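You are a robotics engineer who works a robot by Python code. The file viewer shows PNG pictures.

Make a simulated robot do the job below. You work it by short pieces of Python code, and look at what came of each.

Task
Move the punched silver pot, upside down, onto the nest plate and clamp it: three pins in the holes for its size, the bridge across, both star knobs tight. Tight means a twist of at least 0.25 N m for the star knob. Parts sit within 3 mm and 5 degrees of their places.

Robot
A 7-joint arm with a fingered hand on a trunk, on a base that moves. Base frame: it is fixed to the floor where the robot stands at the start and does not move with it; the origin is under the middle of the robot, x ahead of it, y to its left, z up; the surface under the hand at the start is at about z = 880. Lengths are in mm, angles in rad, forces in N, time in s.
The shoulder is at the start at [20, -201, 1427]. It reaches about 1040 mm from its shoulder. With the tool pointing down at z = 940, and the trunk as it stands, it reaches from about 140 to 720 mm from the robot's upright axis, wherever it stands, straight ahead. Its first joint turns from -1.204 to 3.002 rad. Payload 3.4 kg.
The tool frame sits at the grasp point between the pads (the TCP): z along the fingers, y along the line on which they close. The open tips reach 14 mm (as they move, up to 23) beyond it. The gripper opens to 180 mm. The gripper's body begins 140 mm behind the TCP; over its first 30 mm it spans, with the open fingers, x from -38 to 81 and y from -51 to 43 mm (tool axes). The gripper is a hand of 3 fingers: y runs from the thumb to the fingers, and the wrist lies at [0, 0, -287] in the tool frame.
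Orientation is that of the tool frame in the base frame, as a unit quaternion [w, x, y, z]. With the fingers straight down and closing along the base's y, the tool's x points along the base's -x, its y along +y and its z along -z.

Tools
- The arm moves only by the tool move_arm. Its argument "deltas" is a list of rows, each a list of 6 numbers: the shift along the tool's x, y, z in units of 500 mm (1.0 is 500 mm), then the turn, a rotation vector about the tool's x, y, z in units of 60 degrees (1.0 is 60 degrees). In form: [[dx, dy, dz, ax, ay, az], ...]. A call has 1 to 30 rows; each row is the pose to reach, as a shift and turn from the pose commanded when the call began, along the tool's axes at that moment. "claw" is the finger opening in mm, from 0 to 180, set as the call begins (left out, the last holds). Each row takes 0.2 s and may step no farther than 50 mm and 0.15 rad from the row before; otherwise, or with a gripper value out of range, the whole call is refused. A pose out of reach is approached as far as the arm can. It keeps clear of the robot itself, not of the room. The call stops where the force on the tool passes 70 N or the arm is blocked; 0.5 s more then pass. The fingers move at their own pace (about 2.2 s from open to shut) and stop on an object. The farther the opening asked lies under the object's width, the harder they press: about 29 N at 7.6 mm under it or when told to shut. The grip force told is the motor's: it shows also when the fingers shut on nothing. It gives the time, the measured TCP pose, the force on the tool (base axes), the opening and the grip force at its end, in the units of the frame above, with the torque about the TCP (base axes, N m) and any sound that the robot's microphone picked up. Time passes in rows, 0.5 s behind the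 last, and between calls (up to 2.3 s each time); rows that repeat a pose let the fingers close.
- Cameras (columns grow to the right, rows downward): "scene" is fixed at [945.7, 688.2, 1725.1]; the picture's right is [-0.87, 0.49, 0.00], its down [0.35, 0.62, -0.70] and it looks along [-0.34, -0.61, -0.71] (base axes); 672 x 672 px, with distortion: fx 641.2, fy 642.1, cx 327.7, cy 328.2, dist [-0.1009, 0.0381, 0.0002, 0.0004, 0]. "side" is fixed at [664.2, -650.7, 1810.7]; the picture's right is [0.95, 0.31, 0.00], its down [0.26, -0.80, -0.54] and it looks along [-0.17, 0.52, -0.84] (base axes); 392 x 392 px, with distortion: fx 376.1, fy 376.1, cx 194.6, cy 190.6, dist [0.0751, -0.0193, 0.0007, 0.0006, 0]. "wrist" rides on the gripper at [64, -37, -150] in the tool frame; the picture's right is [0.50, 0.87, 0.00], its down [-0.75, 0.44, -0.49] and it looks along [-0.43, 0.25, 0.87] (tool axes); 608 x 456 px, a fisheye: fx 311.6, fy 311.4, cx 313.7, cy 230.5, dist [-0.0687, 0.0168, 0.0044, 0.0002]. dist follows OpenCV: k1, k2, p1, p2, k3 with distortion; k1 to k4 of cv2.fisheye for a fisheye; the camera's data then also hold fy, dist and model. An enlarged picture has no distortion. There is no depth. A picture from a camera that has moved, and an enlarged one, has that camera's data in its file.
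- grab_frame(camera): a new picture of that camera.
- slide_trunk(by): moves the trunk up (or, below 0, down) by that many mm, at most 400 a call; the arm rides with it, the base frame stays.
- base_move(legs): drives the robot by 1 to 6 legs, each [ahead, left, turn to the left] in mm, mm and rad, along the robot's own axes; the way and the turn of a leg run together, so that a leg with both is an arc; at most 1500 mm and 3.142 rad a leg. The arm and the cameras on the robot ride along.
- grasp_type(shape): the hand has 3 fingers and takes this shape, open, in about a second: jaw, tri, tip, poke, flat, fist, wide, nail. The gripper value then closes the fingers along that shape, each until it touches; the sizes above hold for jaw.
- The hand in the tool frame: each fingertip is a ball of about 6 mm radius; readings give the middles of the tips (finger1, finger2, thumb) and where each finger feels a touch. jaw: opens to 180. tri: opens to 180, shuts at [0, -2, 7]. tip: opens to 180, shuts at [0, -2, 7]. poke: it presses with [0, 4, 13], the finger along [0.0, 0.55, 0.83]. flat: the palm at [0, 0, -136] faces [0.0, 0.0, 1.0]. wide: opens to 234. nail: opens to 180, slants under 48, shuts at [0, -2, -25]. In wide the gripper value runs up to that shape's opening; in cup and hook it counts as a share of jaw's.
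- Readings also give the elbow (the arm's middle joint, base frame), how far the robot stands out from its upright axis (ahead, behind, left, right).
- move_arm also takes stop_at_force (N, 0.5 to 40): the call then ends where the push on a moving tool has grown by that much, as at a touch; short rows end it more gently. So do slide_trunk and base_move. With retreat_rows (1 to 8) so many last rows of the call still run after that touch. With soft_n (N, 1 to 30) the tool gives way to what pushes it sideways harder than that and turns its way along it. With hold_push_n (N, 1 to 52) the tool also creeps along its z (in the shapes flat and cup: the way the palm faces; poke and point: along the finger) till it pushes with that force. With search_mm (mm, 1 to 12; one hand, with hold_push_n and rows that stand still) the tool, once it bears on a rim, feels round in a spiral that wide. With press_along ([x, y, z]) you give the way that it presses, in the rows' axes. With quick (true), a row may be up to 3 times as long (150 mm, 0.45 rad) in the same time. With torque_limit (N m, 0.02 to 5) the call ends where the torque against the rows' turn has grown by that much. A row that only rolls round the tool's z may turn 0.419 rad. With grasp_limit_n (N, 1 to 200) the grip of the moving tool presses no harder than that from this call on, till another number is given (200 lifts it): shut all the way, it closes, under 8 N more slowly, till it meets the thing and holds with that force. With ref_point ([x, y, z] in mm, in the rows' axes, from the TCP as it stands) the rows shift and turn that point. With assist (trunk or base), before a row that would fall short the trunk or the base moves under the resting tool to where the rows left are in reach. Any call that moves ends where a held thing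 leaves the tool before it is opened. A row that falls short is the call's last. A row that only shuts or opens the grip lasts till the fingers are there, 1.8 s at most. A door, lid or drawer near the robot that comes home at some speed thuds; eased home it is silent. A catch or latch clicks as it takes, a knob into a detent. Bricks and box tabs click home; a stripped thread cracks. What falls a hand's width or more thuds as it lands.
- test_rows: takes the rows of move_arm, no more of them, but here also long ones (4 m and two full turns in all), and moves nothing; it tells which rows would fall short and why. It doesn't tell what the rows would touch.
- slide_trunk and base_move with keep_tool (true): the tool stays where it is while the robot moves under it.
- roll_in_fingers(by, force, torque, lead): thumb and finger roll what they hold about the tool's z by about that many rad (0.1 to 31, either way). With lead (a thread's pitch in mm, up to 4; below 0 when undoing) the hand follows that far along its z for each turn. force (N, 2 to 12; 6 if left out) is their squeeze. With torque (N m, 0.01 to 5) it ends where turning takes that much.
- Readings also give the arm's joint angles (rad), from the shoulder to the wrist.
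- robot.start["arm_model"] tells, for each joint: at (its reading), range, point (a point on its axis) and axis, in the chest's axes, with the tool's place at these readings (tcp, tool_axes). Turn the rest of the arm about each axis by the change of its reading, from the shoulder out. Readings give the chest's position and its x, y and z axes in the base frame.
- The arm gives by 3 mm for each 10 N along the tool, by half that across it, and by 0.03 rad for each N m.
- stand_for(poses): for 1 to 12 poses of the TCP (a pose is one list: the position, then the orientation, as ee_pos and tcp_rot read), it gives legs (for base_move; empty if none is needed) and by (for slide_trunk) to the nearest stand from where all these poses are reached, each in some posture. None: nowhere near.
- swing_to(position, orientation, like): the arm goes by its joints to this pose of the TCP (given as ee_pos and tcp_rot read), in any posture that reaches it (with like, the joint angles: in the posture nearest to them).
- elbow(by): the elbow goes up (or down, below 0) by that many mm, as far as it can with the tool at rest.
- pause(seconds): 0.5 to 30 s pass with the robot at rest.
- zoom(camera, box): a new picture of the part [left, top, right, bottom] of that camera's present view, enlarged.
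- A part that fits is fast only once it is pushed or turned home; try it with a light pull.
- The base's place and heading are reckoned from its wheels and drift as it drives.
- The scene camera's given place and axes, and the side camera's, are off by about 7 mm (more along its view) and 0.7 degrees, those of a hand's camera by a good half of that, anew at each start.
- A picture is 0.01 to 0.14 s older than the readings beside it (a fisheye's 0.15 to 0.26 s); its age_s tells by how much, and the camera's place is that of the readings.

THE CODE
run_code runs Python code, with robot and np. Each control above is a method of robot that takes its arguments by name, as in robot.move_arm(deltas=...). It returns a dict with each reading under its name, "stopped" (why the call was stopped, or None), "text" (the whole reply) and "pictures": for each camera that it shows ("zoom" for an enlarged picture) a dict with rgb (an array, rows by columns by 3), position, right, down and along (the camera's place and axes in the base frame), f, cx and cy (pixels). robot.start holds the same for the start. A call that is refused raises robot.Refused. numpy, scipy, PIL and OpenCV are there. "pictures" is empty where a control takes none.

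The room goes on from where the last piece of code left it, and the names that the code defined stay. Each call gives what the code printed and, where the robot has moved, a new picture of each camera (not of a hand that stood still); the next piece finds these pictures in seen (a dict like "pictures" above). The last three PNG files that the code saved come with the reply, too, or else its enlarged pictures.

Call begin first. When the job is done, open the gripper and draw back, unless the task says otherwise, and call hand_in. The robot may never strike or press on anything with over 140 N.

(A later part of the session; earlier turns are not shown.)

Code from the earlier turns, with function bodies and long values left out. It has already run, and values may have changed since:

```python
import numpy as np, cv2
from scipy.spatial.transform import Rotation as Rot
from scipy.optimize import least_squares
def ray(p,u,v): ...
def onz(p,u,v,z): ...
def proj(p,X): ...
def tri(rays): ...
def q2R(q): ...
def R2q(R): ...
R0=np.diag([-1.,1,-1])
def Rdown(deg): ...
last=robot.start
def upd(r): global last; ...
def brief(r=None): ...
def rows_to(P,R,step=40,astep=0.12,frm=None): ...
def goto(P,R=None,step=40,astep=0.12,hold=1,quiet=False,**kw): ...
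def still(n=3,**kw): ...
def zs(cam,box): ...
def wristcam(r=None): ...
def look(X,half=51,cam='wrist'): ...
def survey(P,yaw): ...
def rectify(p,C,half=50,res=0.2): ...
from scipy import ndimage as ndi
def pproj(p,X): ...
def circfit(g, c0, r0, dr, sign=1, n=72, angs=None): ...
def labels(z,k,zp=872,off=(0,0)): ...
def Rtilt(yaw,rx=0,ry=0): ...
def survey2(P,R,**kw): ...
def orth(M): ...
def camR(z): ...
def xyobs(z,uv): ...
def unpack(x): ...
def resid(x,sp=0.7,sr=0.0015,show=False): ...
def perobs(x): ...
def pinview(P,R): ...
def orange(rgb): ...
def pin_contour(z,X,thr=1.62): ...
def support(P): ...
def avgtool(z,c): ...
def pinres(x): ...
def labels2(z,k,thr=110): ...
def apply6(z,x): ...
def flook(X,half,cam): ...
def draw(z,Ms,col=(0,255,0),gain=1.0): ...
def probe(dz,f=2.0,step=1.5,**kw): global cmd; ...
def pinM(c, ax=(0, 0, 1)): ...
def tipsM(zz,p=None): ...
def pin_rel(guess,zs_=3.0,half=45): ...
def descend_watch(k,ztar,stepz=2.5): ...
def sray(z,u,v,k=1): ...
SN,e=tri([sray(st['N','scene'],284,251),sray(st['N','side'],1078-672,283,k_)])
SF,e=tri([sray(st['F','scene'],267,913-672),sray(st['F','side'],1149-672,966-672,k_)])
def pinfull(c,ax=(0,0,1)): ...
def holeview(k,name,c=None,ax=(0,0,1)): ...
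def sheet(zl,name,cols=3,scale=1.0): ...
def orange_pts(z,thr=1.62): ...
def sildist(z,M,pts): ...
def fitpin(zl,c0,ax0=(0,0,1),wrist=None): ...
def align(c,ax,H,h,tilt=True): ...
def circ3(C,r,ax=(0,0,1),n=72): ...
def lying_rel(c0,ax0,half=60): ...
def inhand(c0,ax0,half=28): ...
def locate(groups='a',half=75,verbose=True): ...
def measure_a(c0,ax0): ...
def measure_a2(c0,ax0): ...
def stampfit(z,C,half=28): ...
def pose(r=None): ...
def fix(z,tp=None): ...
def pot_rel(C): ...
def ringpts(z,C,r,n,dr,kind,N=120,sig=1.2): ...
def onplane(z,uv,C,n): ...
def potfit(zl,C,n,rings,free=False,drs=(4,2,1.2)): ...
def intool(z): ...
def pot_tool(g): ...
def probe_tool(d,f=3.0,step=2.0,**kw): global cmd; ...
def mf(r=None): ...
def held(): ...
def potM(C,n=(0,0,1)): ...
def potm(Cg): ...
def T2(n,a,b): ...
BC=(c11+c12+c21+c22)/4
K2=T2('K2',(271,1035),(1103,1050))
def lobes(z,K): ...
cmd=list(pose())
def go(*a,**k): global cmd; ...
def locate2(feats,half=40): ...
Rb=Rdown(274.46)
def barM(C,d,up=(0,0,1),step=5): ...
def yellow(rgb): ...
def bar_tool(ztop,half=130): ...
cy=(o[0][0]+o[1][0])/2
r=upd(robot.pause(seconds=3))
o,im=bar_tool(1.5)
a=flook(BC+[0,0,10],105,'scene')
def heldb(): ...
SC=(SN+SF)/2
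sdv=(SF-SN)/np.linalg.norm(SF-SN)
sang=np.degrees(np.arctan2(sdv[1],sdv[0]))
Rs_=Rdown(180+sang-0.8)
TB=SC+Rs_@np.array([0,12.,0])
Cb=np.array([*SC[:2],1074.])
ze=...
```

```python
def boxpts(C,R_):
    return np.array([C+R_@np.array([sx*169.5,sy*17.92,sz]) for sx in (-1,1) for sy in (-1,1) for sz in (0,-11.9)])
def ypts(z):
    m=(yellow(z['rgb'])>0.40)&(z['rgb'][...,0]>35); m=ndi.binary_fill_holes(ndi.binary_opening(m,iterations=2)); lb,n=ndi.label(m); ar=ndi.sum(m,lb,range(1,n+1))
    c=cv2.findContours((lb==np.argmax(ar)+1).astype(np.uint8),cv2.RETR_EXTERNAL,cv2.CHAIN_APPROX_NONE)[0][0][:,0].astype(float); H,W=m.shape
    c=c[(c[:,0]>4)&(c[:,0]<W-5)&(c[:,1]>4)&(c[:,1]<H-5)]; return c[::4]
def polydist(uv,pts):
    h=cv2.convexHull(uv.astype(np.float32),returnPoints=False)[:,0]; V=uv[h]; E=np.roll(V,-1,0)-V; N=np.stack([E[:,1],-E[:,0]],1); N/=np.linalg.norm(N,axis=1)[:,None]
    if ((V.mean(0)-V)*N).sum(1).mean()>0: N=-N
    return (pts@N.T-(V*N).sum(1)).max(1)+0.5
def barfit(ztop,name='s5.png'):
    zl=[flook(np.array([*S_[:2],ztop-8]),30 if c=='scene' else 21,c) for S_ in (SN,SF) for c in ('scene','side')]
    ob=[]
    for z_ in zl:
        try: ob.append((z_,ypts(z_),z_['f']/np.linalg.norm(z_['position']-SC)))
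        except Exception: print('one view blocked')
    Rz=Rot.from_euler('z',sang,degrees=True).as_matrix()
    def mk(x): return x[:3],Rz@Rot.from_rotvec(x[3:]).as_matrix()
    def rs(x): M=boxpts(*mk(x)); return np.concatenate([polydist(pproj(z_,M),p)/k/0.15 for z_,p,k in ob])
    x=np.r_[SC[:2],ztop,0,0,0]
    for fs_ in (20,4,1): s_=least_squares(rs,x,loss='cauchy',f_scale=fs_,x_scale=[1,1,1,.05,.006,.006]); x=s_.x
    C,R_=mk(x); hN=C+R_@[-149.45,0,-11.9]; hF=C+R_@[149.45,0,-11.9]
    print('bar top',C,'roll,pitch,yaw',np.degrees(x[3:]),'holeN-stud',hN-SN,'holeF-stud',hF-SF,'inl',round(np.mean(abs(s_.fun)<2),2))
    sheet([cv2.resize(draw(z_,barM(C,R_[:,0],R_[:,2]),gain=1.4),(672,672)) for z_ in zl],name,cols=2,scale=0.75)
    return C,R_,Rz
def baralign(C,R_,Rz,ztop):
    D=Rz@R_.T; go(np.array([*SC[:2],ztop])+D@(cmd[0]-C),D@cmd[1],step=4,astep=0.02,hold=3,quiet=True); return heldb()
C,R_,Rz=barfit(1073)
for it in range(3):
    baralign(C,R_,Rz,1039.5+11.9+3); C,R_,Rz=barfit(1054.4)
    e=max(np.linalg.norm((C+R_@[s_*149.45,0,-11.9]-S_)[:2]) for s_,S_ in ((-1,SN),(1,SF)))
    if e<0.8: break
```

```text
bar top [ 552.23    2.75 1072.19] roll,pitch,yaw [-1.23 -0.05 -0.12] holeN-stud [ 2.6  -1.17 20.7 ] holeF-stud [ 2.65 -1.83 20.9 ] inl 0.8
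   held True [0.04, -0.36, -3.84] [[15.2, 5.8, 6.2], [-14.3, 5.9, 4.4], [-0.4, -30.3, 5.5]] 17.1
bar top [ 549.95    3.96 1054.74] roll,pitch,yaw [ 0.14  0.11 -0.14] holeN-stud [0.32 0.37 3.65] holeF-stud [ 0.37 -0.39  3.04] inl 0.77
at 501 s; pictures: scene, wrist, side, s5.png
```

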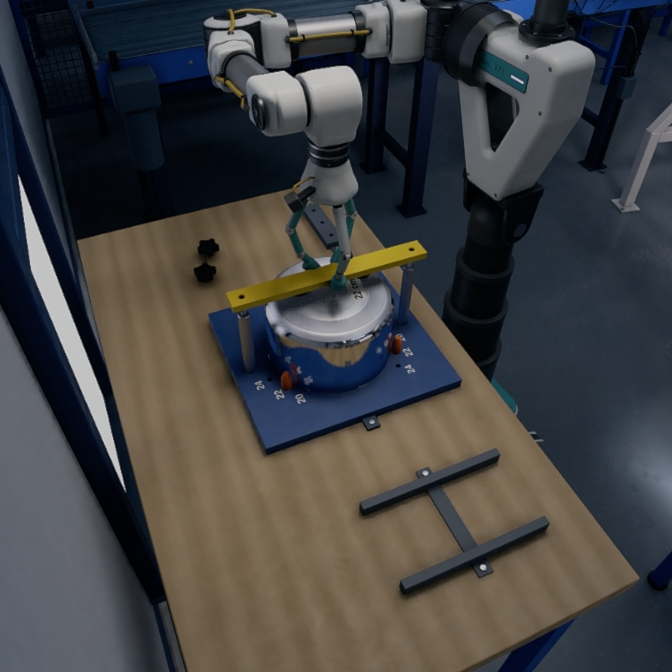

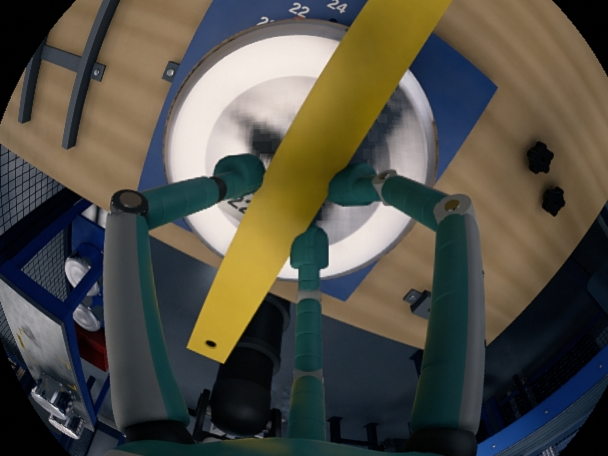

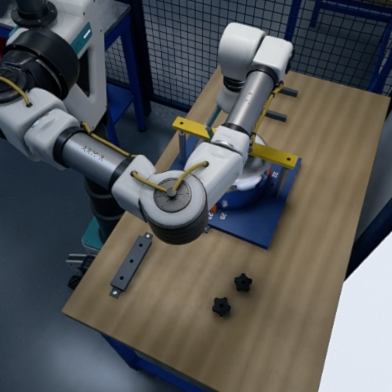

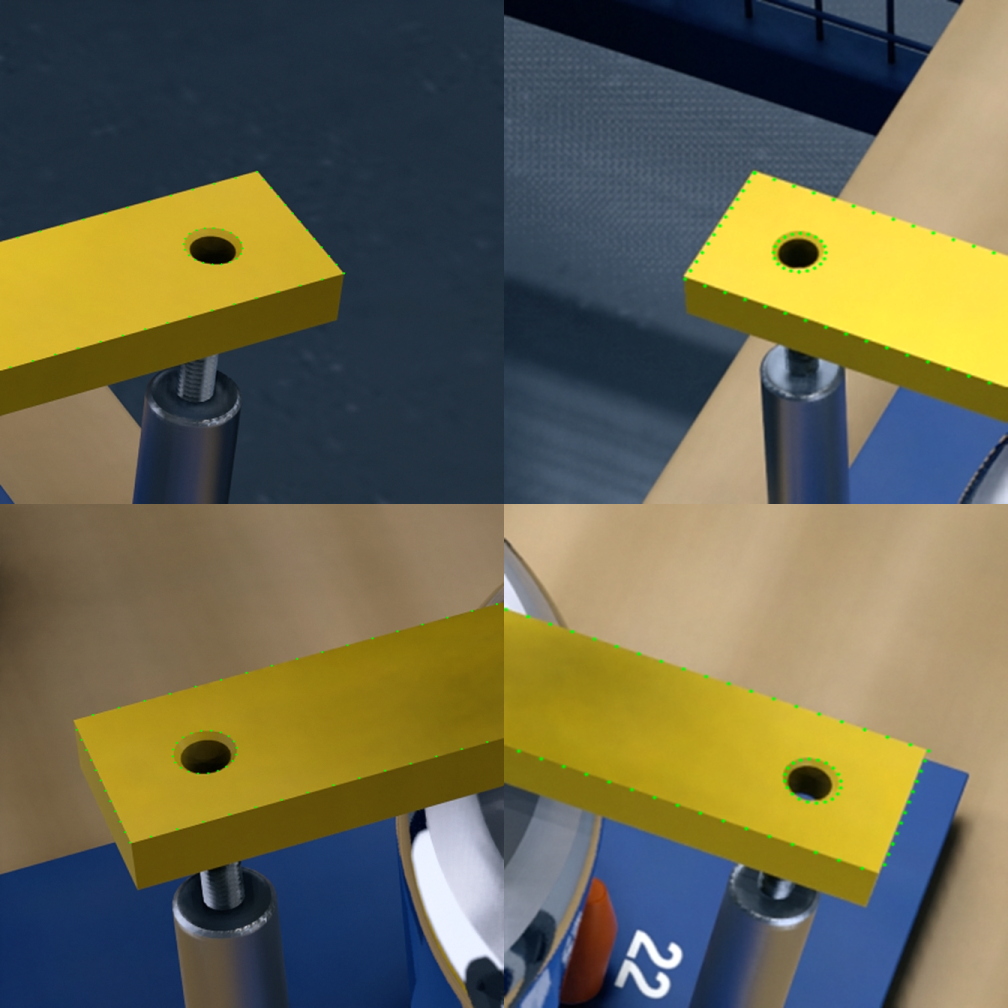

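```python
go(cmd[0]+[-0.3,0,-1],hold=0,quiet=True)
r=probe(-9,2.5,1.0); C,R_,Rz=barfit(1045)
if not r['stopped'] and abs(R_[2,0])<0.012:
    r=probe(-(C[2]-1028.5+2.5),4.0,1.0); print(r.get('touch')); C,R_,Rz=barfit(1029)
```

```text
t 504.0 p [ 544.75   -8.   1044.  ] rot [ -0.52  -1.39 173.11] F [-0.1, -0.1, -4.5] T [-0.06, 0.0, -0.02] w 45.5 gf 17.1 stop None
bar top [ 548.91    3.27 1044.27] roll,pitch,yaw [ 0.05  0.08 -0.12] holeN-stud [-0.72 -0.41 -6.89] holeF-stud [-0.66 -1.02 -7.36] inl 0.76
t 507.9 p [ 545.35   -6.8  1028.3 ] rot [ -0.69  -1.39 173.11] F [-0.1, -0.5, -1.1] T [0.0, 0.01, 0.01] w 45.5 gf 17.0 stop None
[[15.2, 6.0, 5.5], [-15.5, 6.2, 5.8], [0.4, -30.0, 5.9]]
bar top [ 548.68    3.71 1028.43] roll,pitch,yaw [ 0.35 -0.04 -0.17] holeN-stud [ -0.91   0.25 -23.04] holeF-stud [ -0.88  -0.67 -22.9 ] inl 0.72
at 508 s; pictures: scene, wrist, side, s5.png
```

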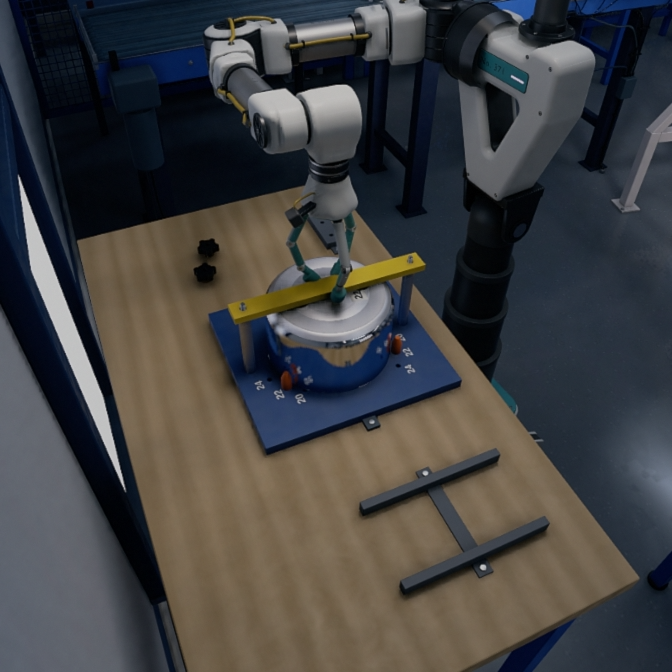

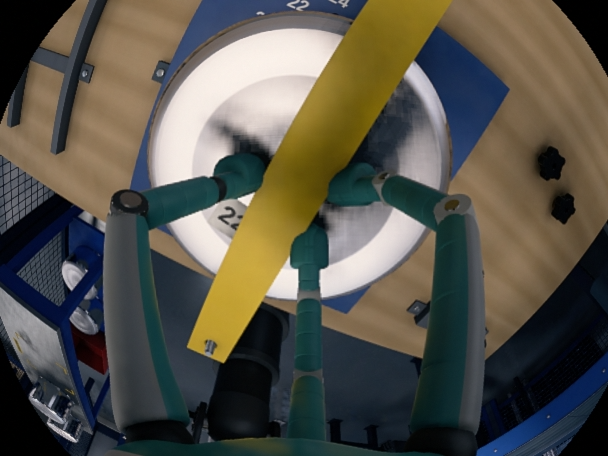

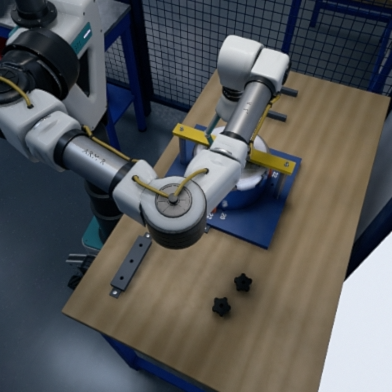

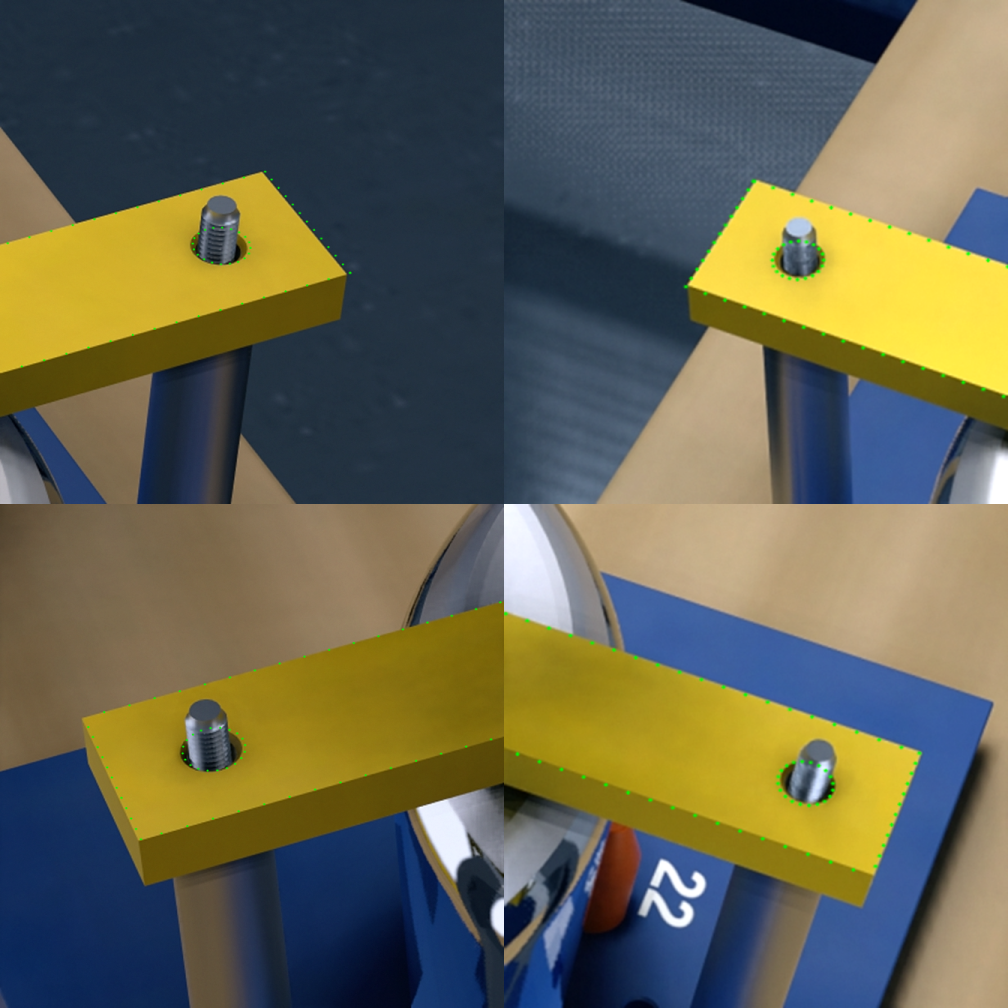

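```python
go(cmd[0]+[0,0,-1],hold=2,quiet=True); print(mf())
r=still(2,claw=52); r=still(2,claw=72); brief(); print(r.get('touch'))
go(cmd[0]+[0,0,40],step=8,hold=0,quiet=True)
go([550,-10,1110],Rdown(174),step=25,hold=0,quiet=True)
go([640,-250,1100],Rdown(230),quiet=True)
C,R_,Rz=barfit(1028.5,'s6.png')
go([*K2[:2],930],Rdown(265.6),step=25,hold=3); print(last['joint angles'])
def knob_img(ztop,half=62):
    z_=intool(look(cmd[0]+cmd[1]@R0@np.array([0,0,ztop]),half)); im,f=rectify(z_,np.array([0,0,ztop]),40,0.125); return z_,im,f
z_,im,f=knob_img(887.2-cmd[0][2])
gam=lambda a,g=0.5,k=300: np.clip((a/255.)**g*k,0,255).astype(np.uint8)
sheet([gam(z_['rgb']),gam(im)],'s5.png',cols=2)
```

```text
[-0.35, 0.82, 3.19]
t 512.5 p [ 545.55   -8.3  1027.4 ] rot [ -0.69  -1.39 173.  ] F [0.2, 0.7, 0.8] T [-0.03, -0.01, 0.0] w 72.4 gf 0.0 stop None
None
one view blocked
bar top [ 549.74    4.25 1029.88] roll,pitch,yaw [ 0.72 -0.56  0.5 ] holeN-stud [  0.1   -0.9  -22.96] holeF-stud [  0.48   1.68 -20.08] inl 0.83
t 519.5 p [ 669.95 -296.4   930.8 ] rot [ -0.13  -0.26 -94.37] F [0.1, 0.0, 0.4] T [0.02, 0.0, -0.01] w 72.4 gf 0.0 stop None
   err [-0.12 -1.75  0.8 ] [-0.25 -0.07  0.03]
[1.333, 0.935, -1.44, 1.611, -1.731, 1.508, -2.388]
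at 520 s; pictures: scene, wrist, side, s6.png, s5.png
```

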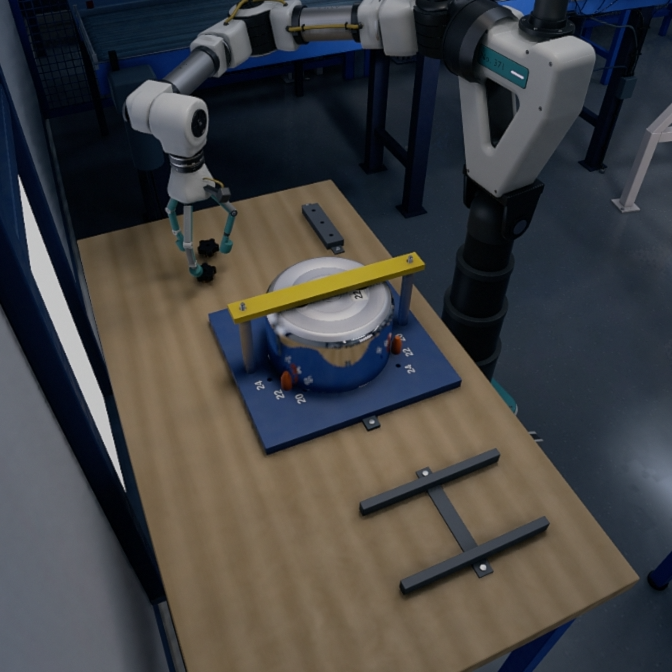

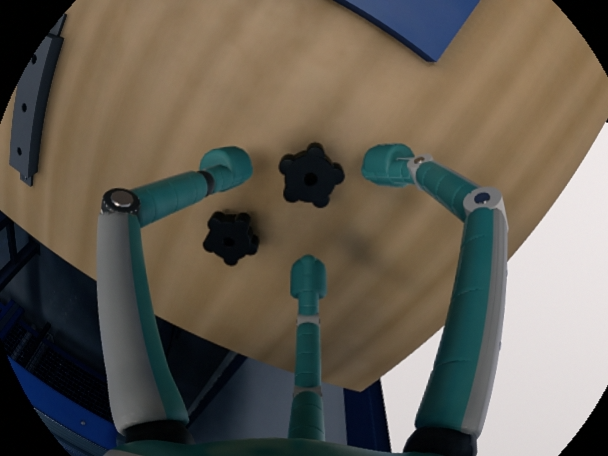

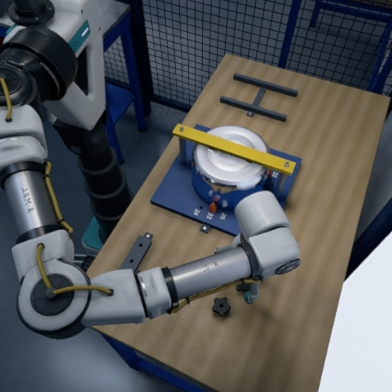

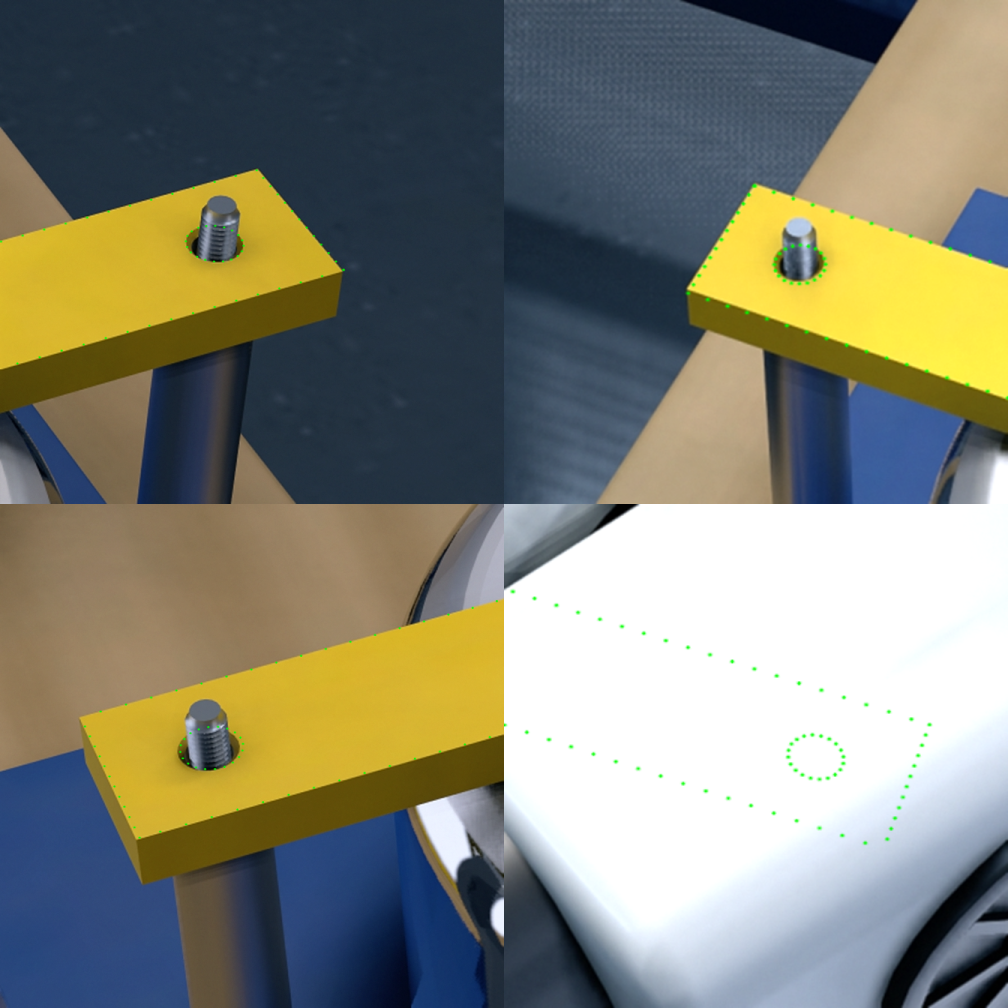

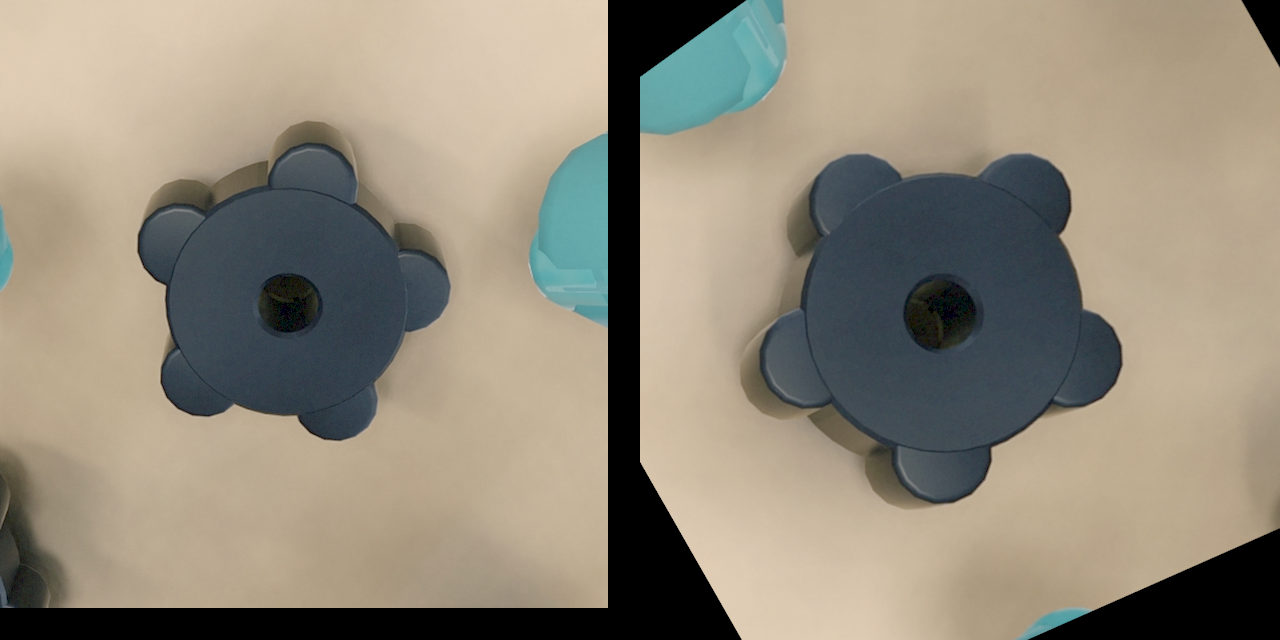

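```python
def knob_tool(g,show=None):
    """centre of the knob's top face in the hand frame, from its rim circle"""
    g=np.array(g,float); z_=intool(look(cmd[0]+cmd[1]@R0@g,62)); zg=dict(z_); zg['rgb']=gam(z_['rgb'])
    im,f=rectify(zg,g,14,0.1); gr=ndi.gaussian_filter(im.astype(float).mean(2),2)
    yy,xx=np.mgrid[-70:71,-70:71]; rr=np.hypot(xx,yy); K=((rr>52)&(rr<68))/((rr>52)&(rr<68)).sum()-(rr<40)/(rr<40).sum()
    s_=cv2.filter2D(np.minimum(gr,110).astype(np.float32),-1,K.astype(np.float32))[60:-60,60:-60]; j=np.unravel_index(s_.argmax(),s_.shape); C=f(j[1]+60,j[0]+60)
    n=np.array([0,0,1.]); x=C.copy()
    for dr in (1.2,0.7):
        uv=ringpts(zg,x,17.35,n,dr,'dark',N=180)
        s2_=least_squares(lambda q:np.r_[(np.linalg.norm(onplane(zg,uv,q,n)-q,axis=1)-17.35)/0.1,(q[2]-g[2])/2],x,loss='cauchy'); x=s2_.x
    im,f=rectify(zg,x,30,0.2); gr=im.astype(float).mean(2); th=np.radians(np.arange(0,360,2.))
    prof=ndi.map_coordinates(gr,[149.5-21/0.2*np.sin(th),149.5+21/0.2*np.cos(th)],order=1); ph=np.degrees(np.angle(np.sum(-np.clip(prof,0,150)*np.exp(5j*th))))/5
    print('   knob in hand frame',x,'inl',round(np.mean(abs(s2_.fun)<1.5),2),'lobe angle',round(ph%72,1))
    return x,ph%72,draw(zg,[circ3(x,17.35),circ3(x,4.8,n=20)])
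g,ph,im1=knob_tool([-1.9,0.9,-42.8])
go(cmd[0]+cmd[1]@R0@np.array([g[0],g[1],g[2]+20]),step=8,hold=2,quiet=True)
g,ph,im1=knob_tool([0,0,-20])
go(cmd[0]+cmd[1]@R0@np.array([g[0],g[1],0]),hold=0,quiet=True)
r=probe(g[2]-0.3,3.0,2.5); print(r.get('touch'))
g,ph,im1=knob_tool([0,0,0.3])
r=still(2,claw=56); print(r['fingertips'],r.get('touch'))
r=still(8,claw=0,grasp_limit_n=3); brief(); print(r['fingertips'],r.get('touch'))
r=still(3,claw=0,grasp_limit_n=10); brief(); print(r['fingertips'],r.get('touch'))
g,ph,im2=knob_tool([0,0,0.3])
sheet([im1,im2],'s5.png',cols=2)
```

```text
knob in hand frame [ -1.7    0.91 -44.07] inl 0.76 lobe angle 55.1
   knob in hand frame [ -0.2   -0.81 -22.48] inl 0.66 lobe angle 54.7
t 523.9 p [ 670.15 -294.7   882.9 ] rot [ -0.13  -0.26 -94.46] F [0.5, 1.2, 0.9] T [-0.03, -0.02, 0.01] w 72.4 gf 0.0 stop None
None
   knob in hand frame [0.11 0.64 1.45] inl 0.61 lobe angle 54.4
[[29.1, 17.0, 7.1], [-30.6, 17.0, 7.0], [0.4, -34.1, 7.0]] None
t 527.9 p [ 670.15 -294.7   882.7 ] rot [ -0.13  -0.26 -94.46] F [0.2, -0.4, -0.1] T [0.0, -0.01, -0.01] w 33.5 gf 3.0 stop None
[[21.4, 11.9, 8.6], [-22.3, 13.0, 8.5], [-0.4, -22.2, 7.1]] [[15.2, 11.1, 7.9], [-18.3, 11.2, 7.6], [-1.9, -17.2, 7.2]]
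t 528.7 p [ 670.15 -294.6   882.6 ] rot [ -0.13  -0.26 -94.46] F [-0.3, -0.3, -0.1] T [-0.01, -0.02, 0.0] w 33.8 gf 10.3 stop None
[[20.1, 10.8, 6.3], [-21.8, 12.3, 6.6], [-0.6, -20.8, 7.2]] [[15.4, 10.2, 7.0], [-18.2, 10.0, 7.6], [-2.1, -17.0, 6.8]]
   knob in hand frame [1.66 6.91 2.5 ] inl 0.62 lobe angle 54.6
at 529 s; pictures: scene, wrist, side, s5.png
```

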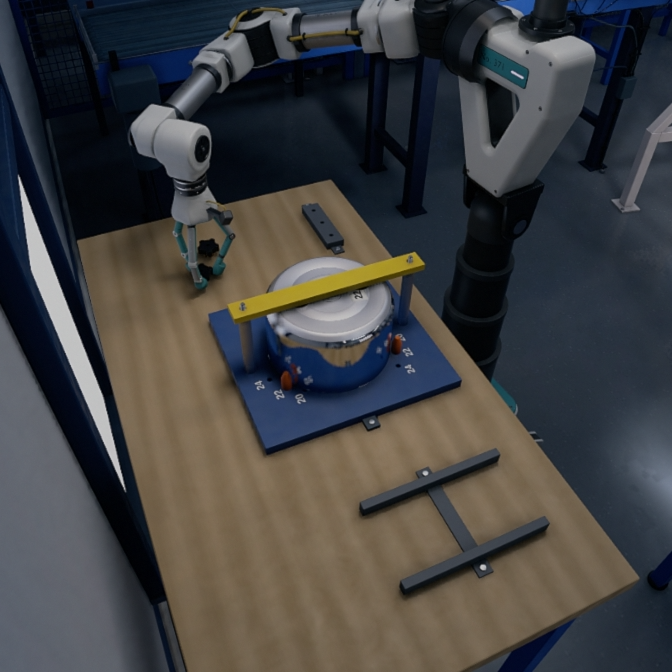

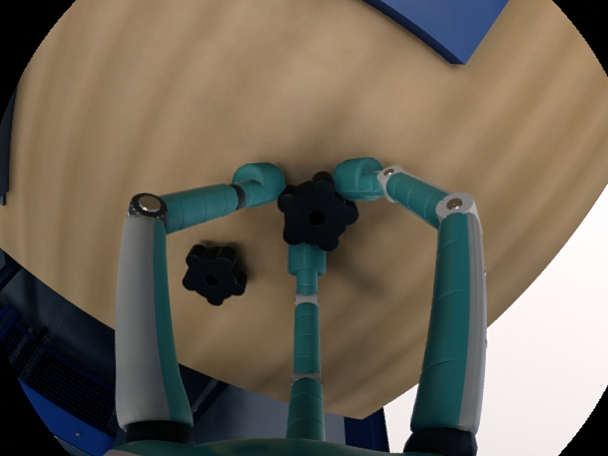

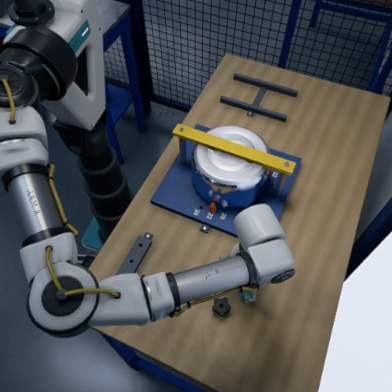

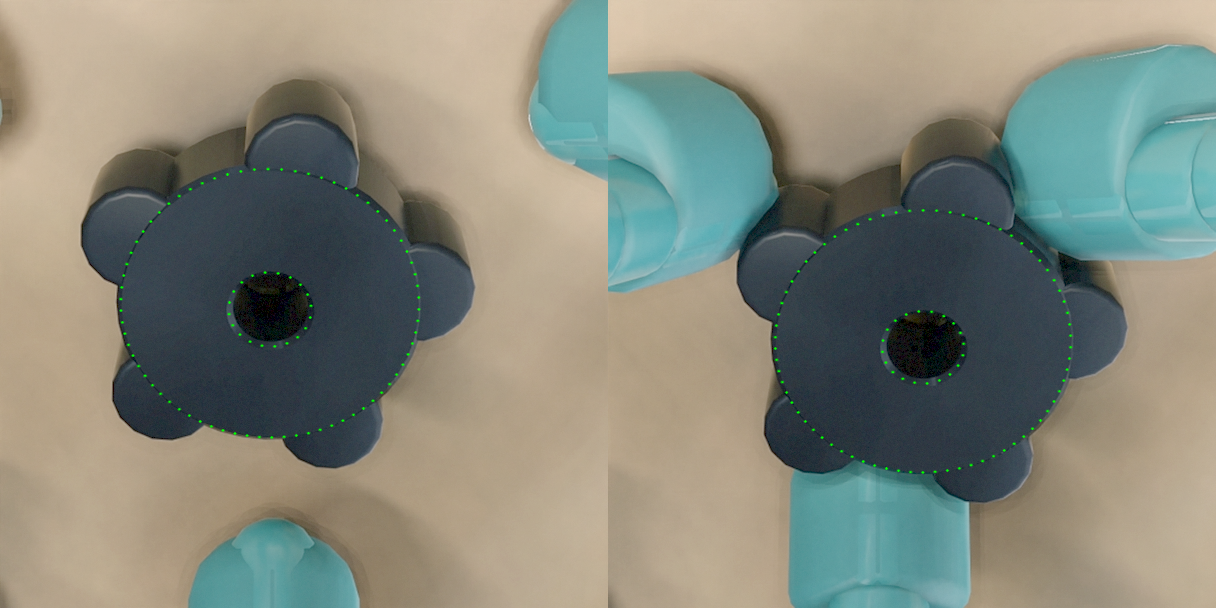

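```python
def heldk():
    ok=last['stopped'] is None and last.get('touch') is not None and all(t is not None for t in last['touch']) and last['gripper_width']>20
    print('   held',ok,mf(),last.get('touch'),last['gripper_force']); return ok
r=still(2,claw=0,grasp_limit_n=16)
go(cmd[0]+[0,0,16],step=4,hold=2,quiet=True); heldk()
g,ph,im1=knob_tool(g)
Rk=Rdown(290)
for P,R_ in (([690,-200,930],Rdown(275)),([695,-190,1095],Rk),(np.array([*SF[:2],1095])-Rk@R0@np.array([g[0],g[1],0]),Rk)):
    go(P,R_,step=16,hold=2,quiet=True)
    if not heldk(): print(last['text']); break
brief(); print(last['joint angles'])
g,ph,im1=knob_tool(g)
Kt=cmd[0]+cmd[1]@R0@g
a=flook(SF+[0,0,30],36,'scene'); b=flook(SF+[0,0,30],24,'side'); zw=fix(look(SF,70),(cmd[0],cmd[1]))
def knobM(K,ax=(0,0,1)): ax=np.array(ax); return [circ3(K,17.35,ax),circ3(K,4.8,ax,20),circ3(K-25.7*ax,12,ax,50)]
sheet([gam(draw(a,knobM(Kt)),0.6),cv2.resize(gam(draw(b,knobM(Kt)),0.6),(672,672)),gam(draw(zw,knobM(Kt)+[circ3(SF,3,n=16)]),0.6)],'s5.png')
```

```text
held True [-0.41, 0.21, -0.15] [[15.6, 10.5, 6.9], [-18.1, 10.8, 6.4], [-1.6, -17.5, 6.2]] 16.5
   knob in hand frame [1.58 7.72 2.65] inl 0.56 lobe angle 55.4
   held True [0.09, 0.34, -0.19] [[15.1, 11.3, 7.2], [-18.4, 11.0, 6.5], [-1.3, -16.5, 6.3]] 16.0
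   held True [-0.08, -0.2, -0.29] [[16.4, 11.3, 7.1], [-17.8, 10.6, 6.3], [-0.9, -16.5, 5.6]] 15.9
   held True [0.02, 0.26, -0.35] [[16.7, 11.1, 6.4], [-18.1, 12.6, 7.0], [-1.0, -15.6, 6.0]] 16.1
t 538.5 p [ 690.45  -12.7  1093.4 ] rot [  0.    -0.61 -70.05] F [-0.6, 0.8, -1.3] T [0.04, 0.0, -0.02] w 33.4 gf 16.1 stop None
[1.604, 0.298, -1.391, 1.342, -1.606, 1.758, -2.44]
   knob in hand frame [1.2  8.23 3.29] inl 0.8 lobe angle 54.9
at 538 s; pictures: scene, wrist, side, s5.png
```

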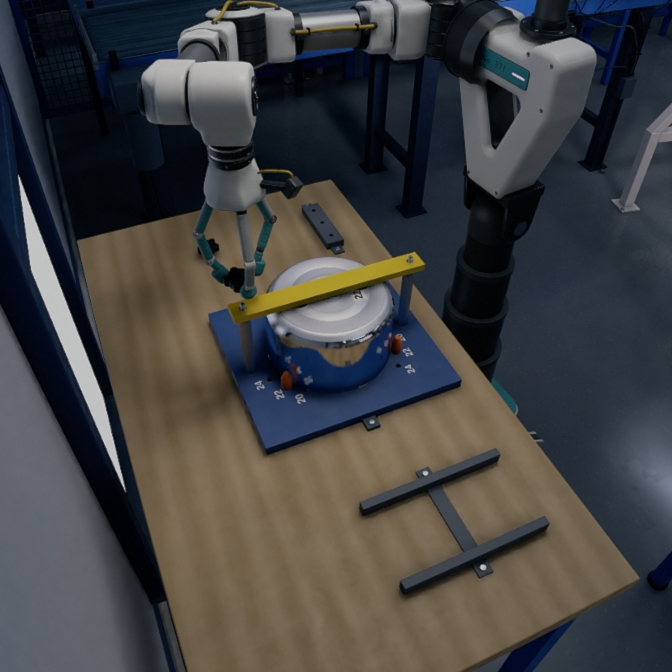

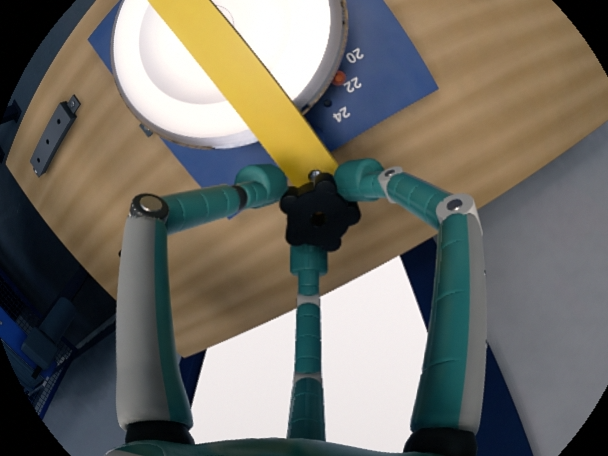

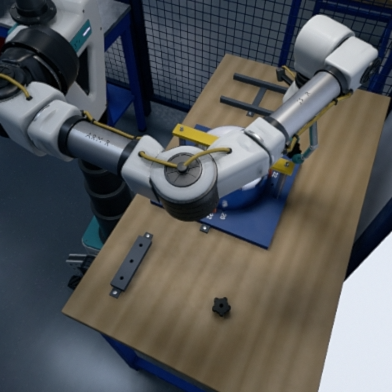

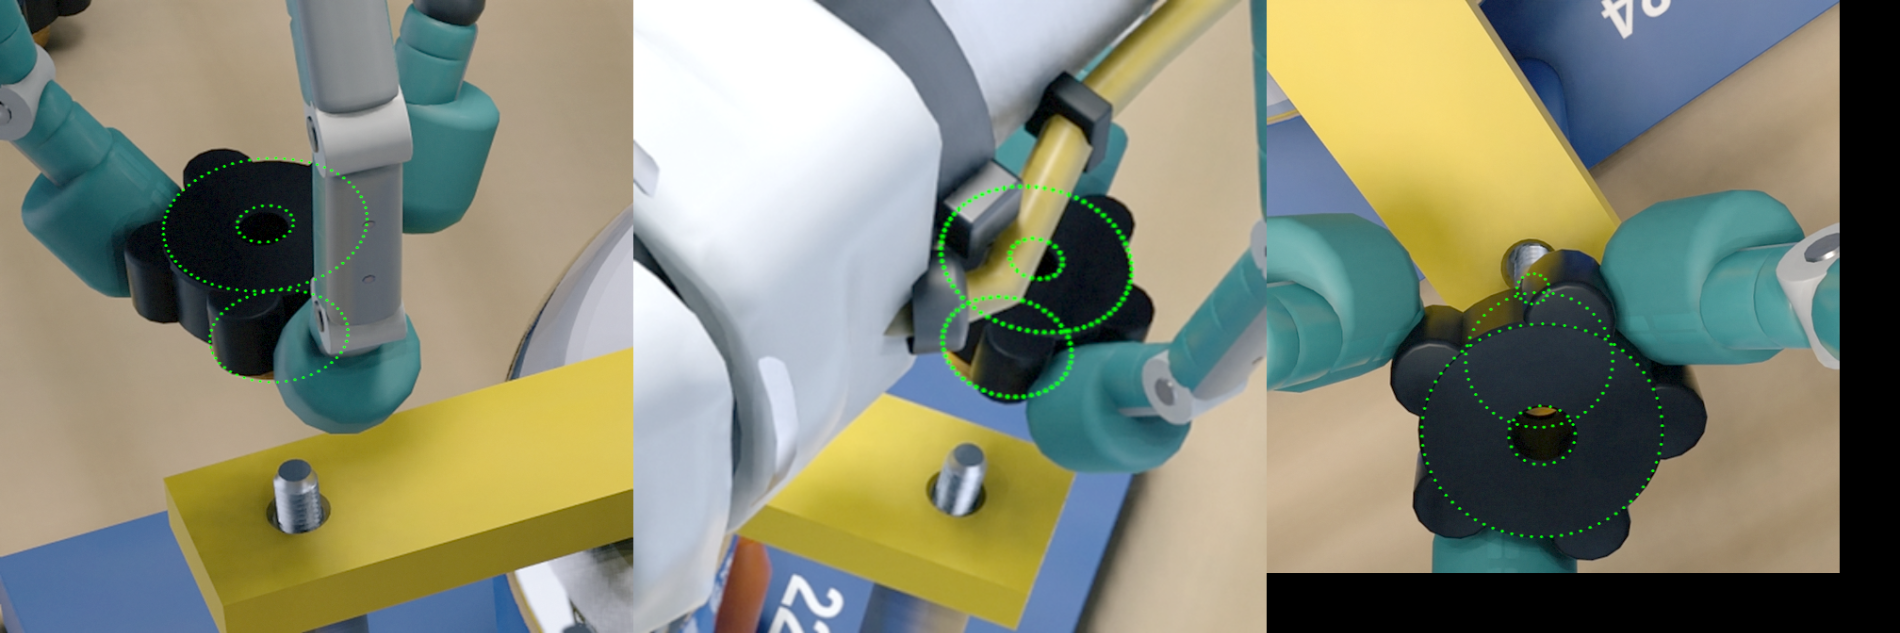

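```python
def knobparts(K,R_):
    ax=R_[:,2]; parts=[np.vstack([circ3(K-0.4*ax,17.8,ax,48),circ3(K-13.6*ax,17.8,ax,48)])]
    for k in range(5):
        c=K+R_@np.array([18*np.cos(k*2*np.pi/5),18*np.sin(k*2*np.pi/5),0]); parts.append(np.vstack([circ3(c-0.9*ax,5.9,ax,24),circ3(c-13.2*ax,5.9,ax,24)]))
    return parts
def darkpts(z,thr):
    f=ndi.gaussian_filter(z['rgb'].astype(float),[1,1,0]); teal=(f[...,1]>1.45*f[...,0]+6)&(f[...,1]>0.85*f[...,2])
    brass=(f[...,0]>2.0*f[...,2]+8)&(f[...,0]>1.25*f[...,1])
    m=(f.max(2)<thr)&~teal&~brass; m=ndi.binary_fill_holes(ndi.binary_opening(m,iterations=3)); lb,n=ndi.label(m); ar=ndi.sum(m,lb,range(1,n+1))
    c=cv2.findContours((lb==np.argmax(ar)+1).astype(np.uint8),cv2.RETR_EXTERNAL,cv2.CHAIN_APPROX_NONE)[0][0][:,0]
    bad=ndi.binary_dilation(teal|brass,iterations=5); c=c[~bad[c[:,1],c[:,0]]]; return c[::3].astype(float)
D3=np.stack([np.cos(np.linspace(0,2*np.pi,90,endpoint=False)),np.sin(np.linspace(0,2*np.pi,90,endpoint=False))],1)
def uniondist(z,parts,pts):
    pd=pts@D3.T; return np.min([(pd-(pproj(z,M)@D3.T).max(0)).max(1) for M in parts],0)+0.5
def knobfit(K0,ang0,cams=('scene','side'),wrist=True,name='s5.png'):
    zl=[flook(K0-[0,0,12],26 if c=='scene' else 18,c) for c in cams]; ob=[]
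    for z_,c in zip(zl,cams):
        try: ob.append((z_,darkpts(z_,42 if c=='scene' else 70),z_['f']/np.linalg.norm(z_['position']-K0),0))
        except Exception: print('blocked',c)
    if wrist:
        zw=fix(look(K0-[0,0,5],66),(cmd[0],pose()[1])); ob.append((zw,darkpts(zw,58),zw['f']/np.linalg.norm(zw['position']-K0),1)); zg=dict(zw); zg['rgb']=gam(zw['rgb'])
        gk,_,_=knob_tool(R0@cmd[1].T@(K0-cmd[0])); uv=ringpts(zg,cmd[0]+pose()[1]@R0@gk,17.35,-pose()[1][:,2],0.8,'dark',N=120)
    def mk(x): return x[:3],Rot.from_rotvec([x[3],x[4],0]).as_matrix()@Rot.from_euler('z',x[5]).as_matrix()
    def rs(x):
        K,R_=mk(x); o=[uniondist(z_,knobparts(K-w_*x[6:9],R_),p)/k/0.2 for z_,p,k,w_ in ob]
        if wrist: o.append((np.linalg.norm(onplane(zg,uv,K-x[6:9],R_[:,2])-(K-x[6:9]),axis=1)-17.35)/0.07)
        return np.r_[np.concatenate(o),x[6:9]/1.0,x[3:5]/0.1]
    x=np.r_[K0,0,0,np.radians(ang0),0,0,0]
    for fs_ in (5,1): s_=least_squares(rs,x,loss='cauchy',f_scale=fs_,x_scale=[1,1,1,.05,.05,.05,1,1,1],max_nfev=40); x=s_.x
    K,R_=mk(x); print('knob top',K,'lean',np.degrees(R_[:2,2]),'ang',round(np.degrees(x[5])%72,1),'hub',K-25.7*R_[:,2],'tool off',x[6:9],'inl',round(np.mean(abs(s_.fun)<1.5),2))
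    ims=[]
    for z_,p,k,w_ in ob:
        zz=dict(z_); zz['rgb']=gam(z_['rgb'],0.6); im=draw(zz,knobparts(K-w_*x[6:9],R_)+[circ3(K-w_*x[6:9]-25.7*R_[:,2],12,R_[:,2],40)])
        for u_,v_ in p: im[int(v_),int(u_)]=(255,0,0)
        ims.append(cv2.resize(im,(672,672)))
    sheet(ims,name); return K,R_,np.degrees(x[5])
def yaw_of(R_): return np.degrees(np.arctan2(*(R_@R0)[[1,0],0]))
K,RK,ang=knobfit(Kt,ph+yaw_of(cmd[1])); print('hub - stud',K-25.7*RK[:,2]-SF)
```

```text
knob in hand frame [1.13 8.25 3.48] inl 0.76 lobe angle 54.8
knob top [ 698.65  -11.5  1097.57] lean [-0.01  0.33] ang 55.9 hub [ 698.66  -11.65 1071.87] tool off [ 0.24 -0.31 -1.01] inl 0.57
hub - stud [ 0.52  0.13 32.34]
at 538 s; pictures: s5.png
```

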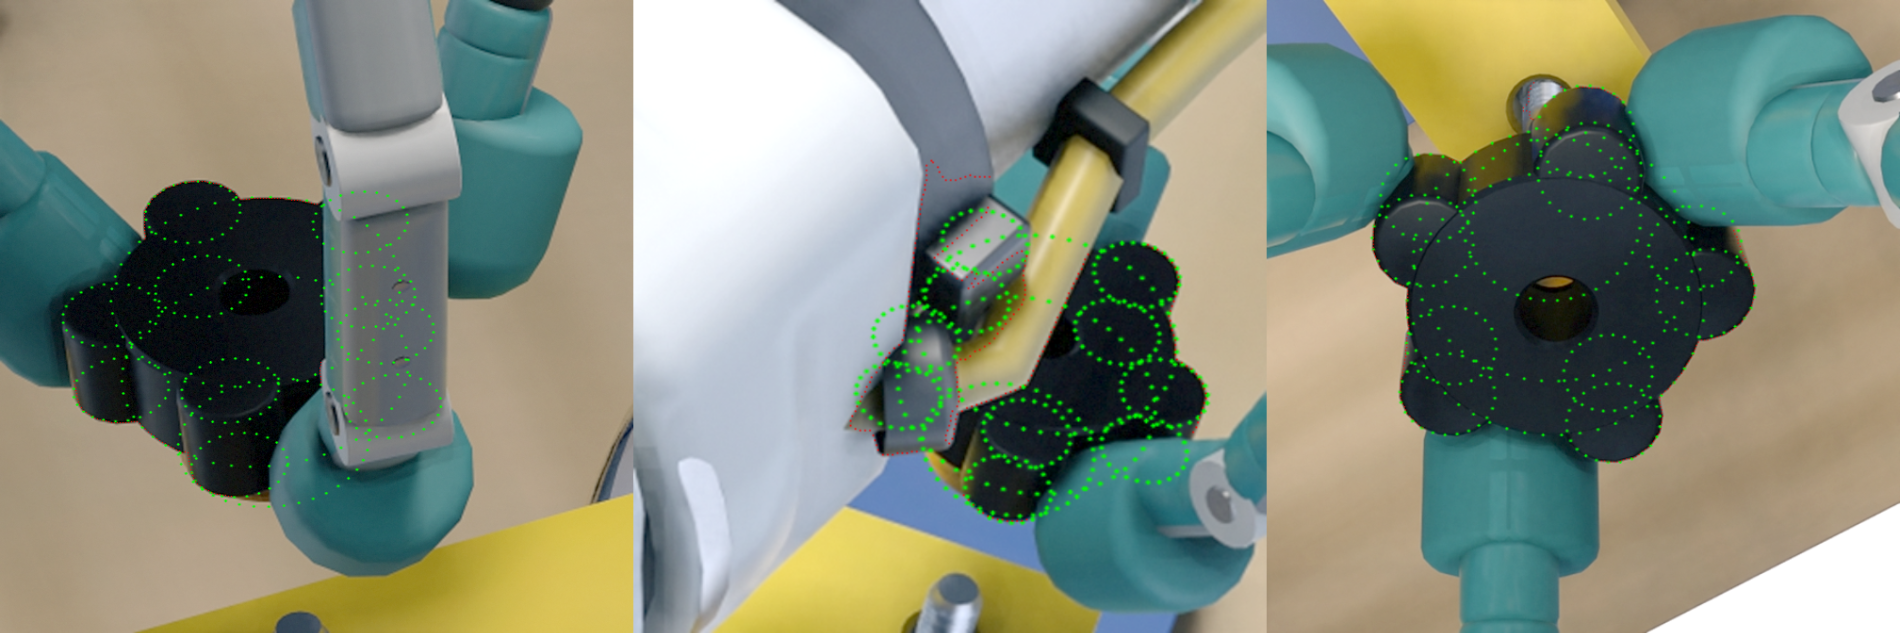

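```python
def turn_about(S_,deg):
    Rz=Rot.from_euler('z',deg,degrees=True).as_matrix(); c=np.array([S_[0],S_[1],0]); return c+Rz@(cmd[0]-c),Rz@cmd[1]
d=K-25.7*RK[:,2]-SF
P,R_=turn_about(K,24); go(P-d+[0,0,2.5],R_,step=6,astep=0.1,hold=3); ang+=24
for it in range(3):
    K,RK,ang=knobfit(SF+[0,0,28.2],ang); d=K-25.7*RK[:,2]-SF; print('hub - stud',d)
    if np.linalg.norm(d[:2])<0.6: break
    go(cmd[0]-d+[0,0,2.5],hold=3,quiet=True)
z0=cmd[0][2]-d[2]
r=probe(-(d[2]+9),3.0,0.8); print('sunk',z0-cmd[0][2],r.get('touch'),r['joint angles'],r['text'].split('\n')[-1])
K,RK,ang=knobfit(np.array([*SF[:2],K[2]-d[2]-(z0-cmd[0][2])]),ang); print('hub - stud',K-25.7*RK[:,2]-SF)
```

```text
t 540.3 p [ 690.25  -17.   1063.6 ] rot [ -0.35  -0.24 -45.79] F [0.8, 0.2, -0.4] T [-0.03, 0.0, 0.02] w 33.4 gf 15.8 stop None
   err [-0.87 -0.68 -1.56] [-0.41 -0.08  0.2 ]
   knob in hand frame [ 1.39 13.4  -0.63] inl 0.3 lobe angle 42.3
knob top [ 697.53  -12.63 1067.27] lean [1.01 0.43] ang 8.3 hub [ 697.08  -12.82 1041.57] tool off [-0.36 -1.24 -1.52] inl 0.25
hub - stud [-1.06 -1.04  2.05]
   knob in hand frame [ 0.05 12.76  2.51] inl 0.26 lobe angle 40.5
knob top [ 698.13  -11.5  1068.12] lean [0.17 0.54] ang 7.9 hub [ 698.06  -11.74 1042.42] tool off [-0.73 -0.96 -1.17] inl 0.25
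hub - stud [-0.08  0.04  2.9 ]
t 545.0 p [ 692.45  -15.6  1055.9 ] rot [ -0.24  -0.35 -45.79] F [1.5, 0.0, 0.9] T [0.02, -0.03, 0.02] w 33.3 gf 15.4 stop stopped in row 15: the force on the tool changed by as much as was asked; the commanded pose now lies on the row's line, as far along as the tool got
sunk 6.817484455631529 [[15.6, 11.3, 6.6], [-18.3, 11.6, 7.5], [-1.2, -16.2, 5.6]] [1.557, 0.309, -1.424, 1.354, -1.634, 1.707, -2.868] stopped in row 15: the force on the tool changed by as much as was asked; the commanded pose now lies on the row's line, as far along as the tool got
   knob in hand frame [ 0.46 14.33 -0.69] inl 0.25 lobe angle 37.6
knob top [ 698.31  -11.89 1059.48] lean [ 0.02 -0.3 ] ang 8.9 hub [ 698.3   -11.76 1033.78] tool off [-0.27 -1.61 -0.71] inl 0.32
hub - stud [ 0.16  0.02 -5.75]
at 545 s; pictures: scene, wrist, side, s5.png
```

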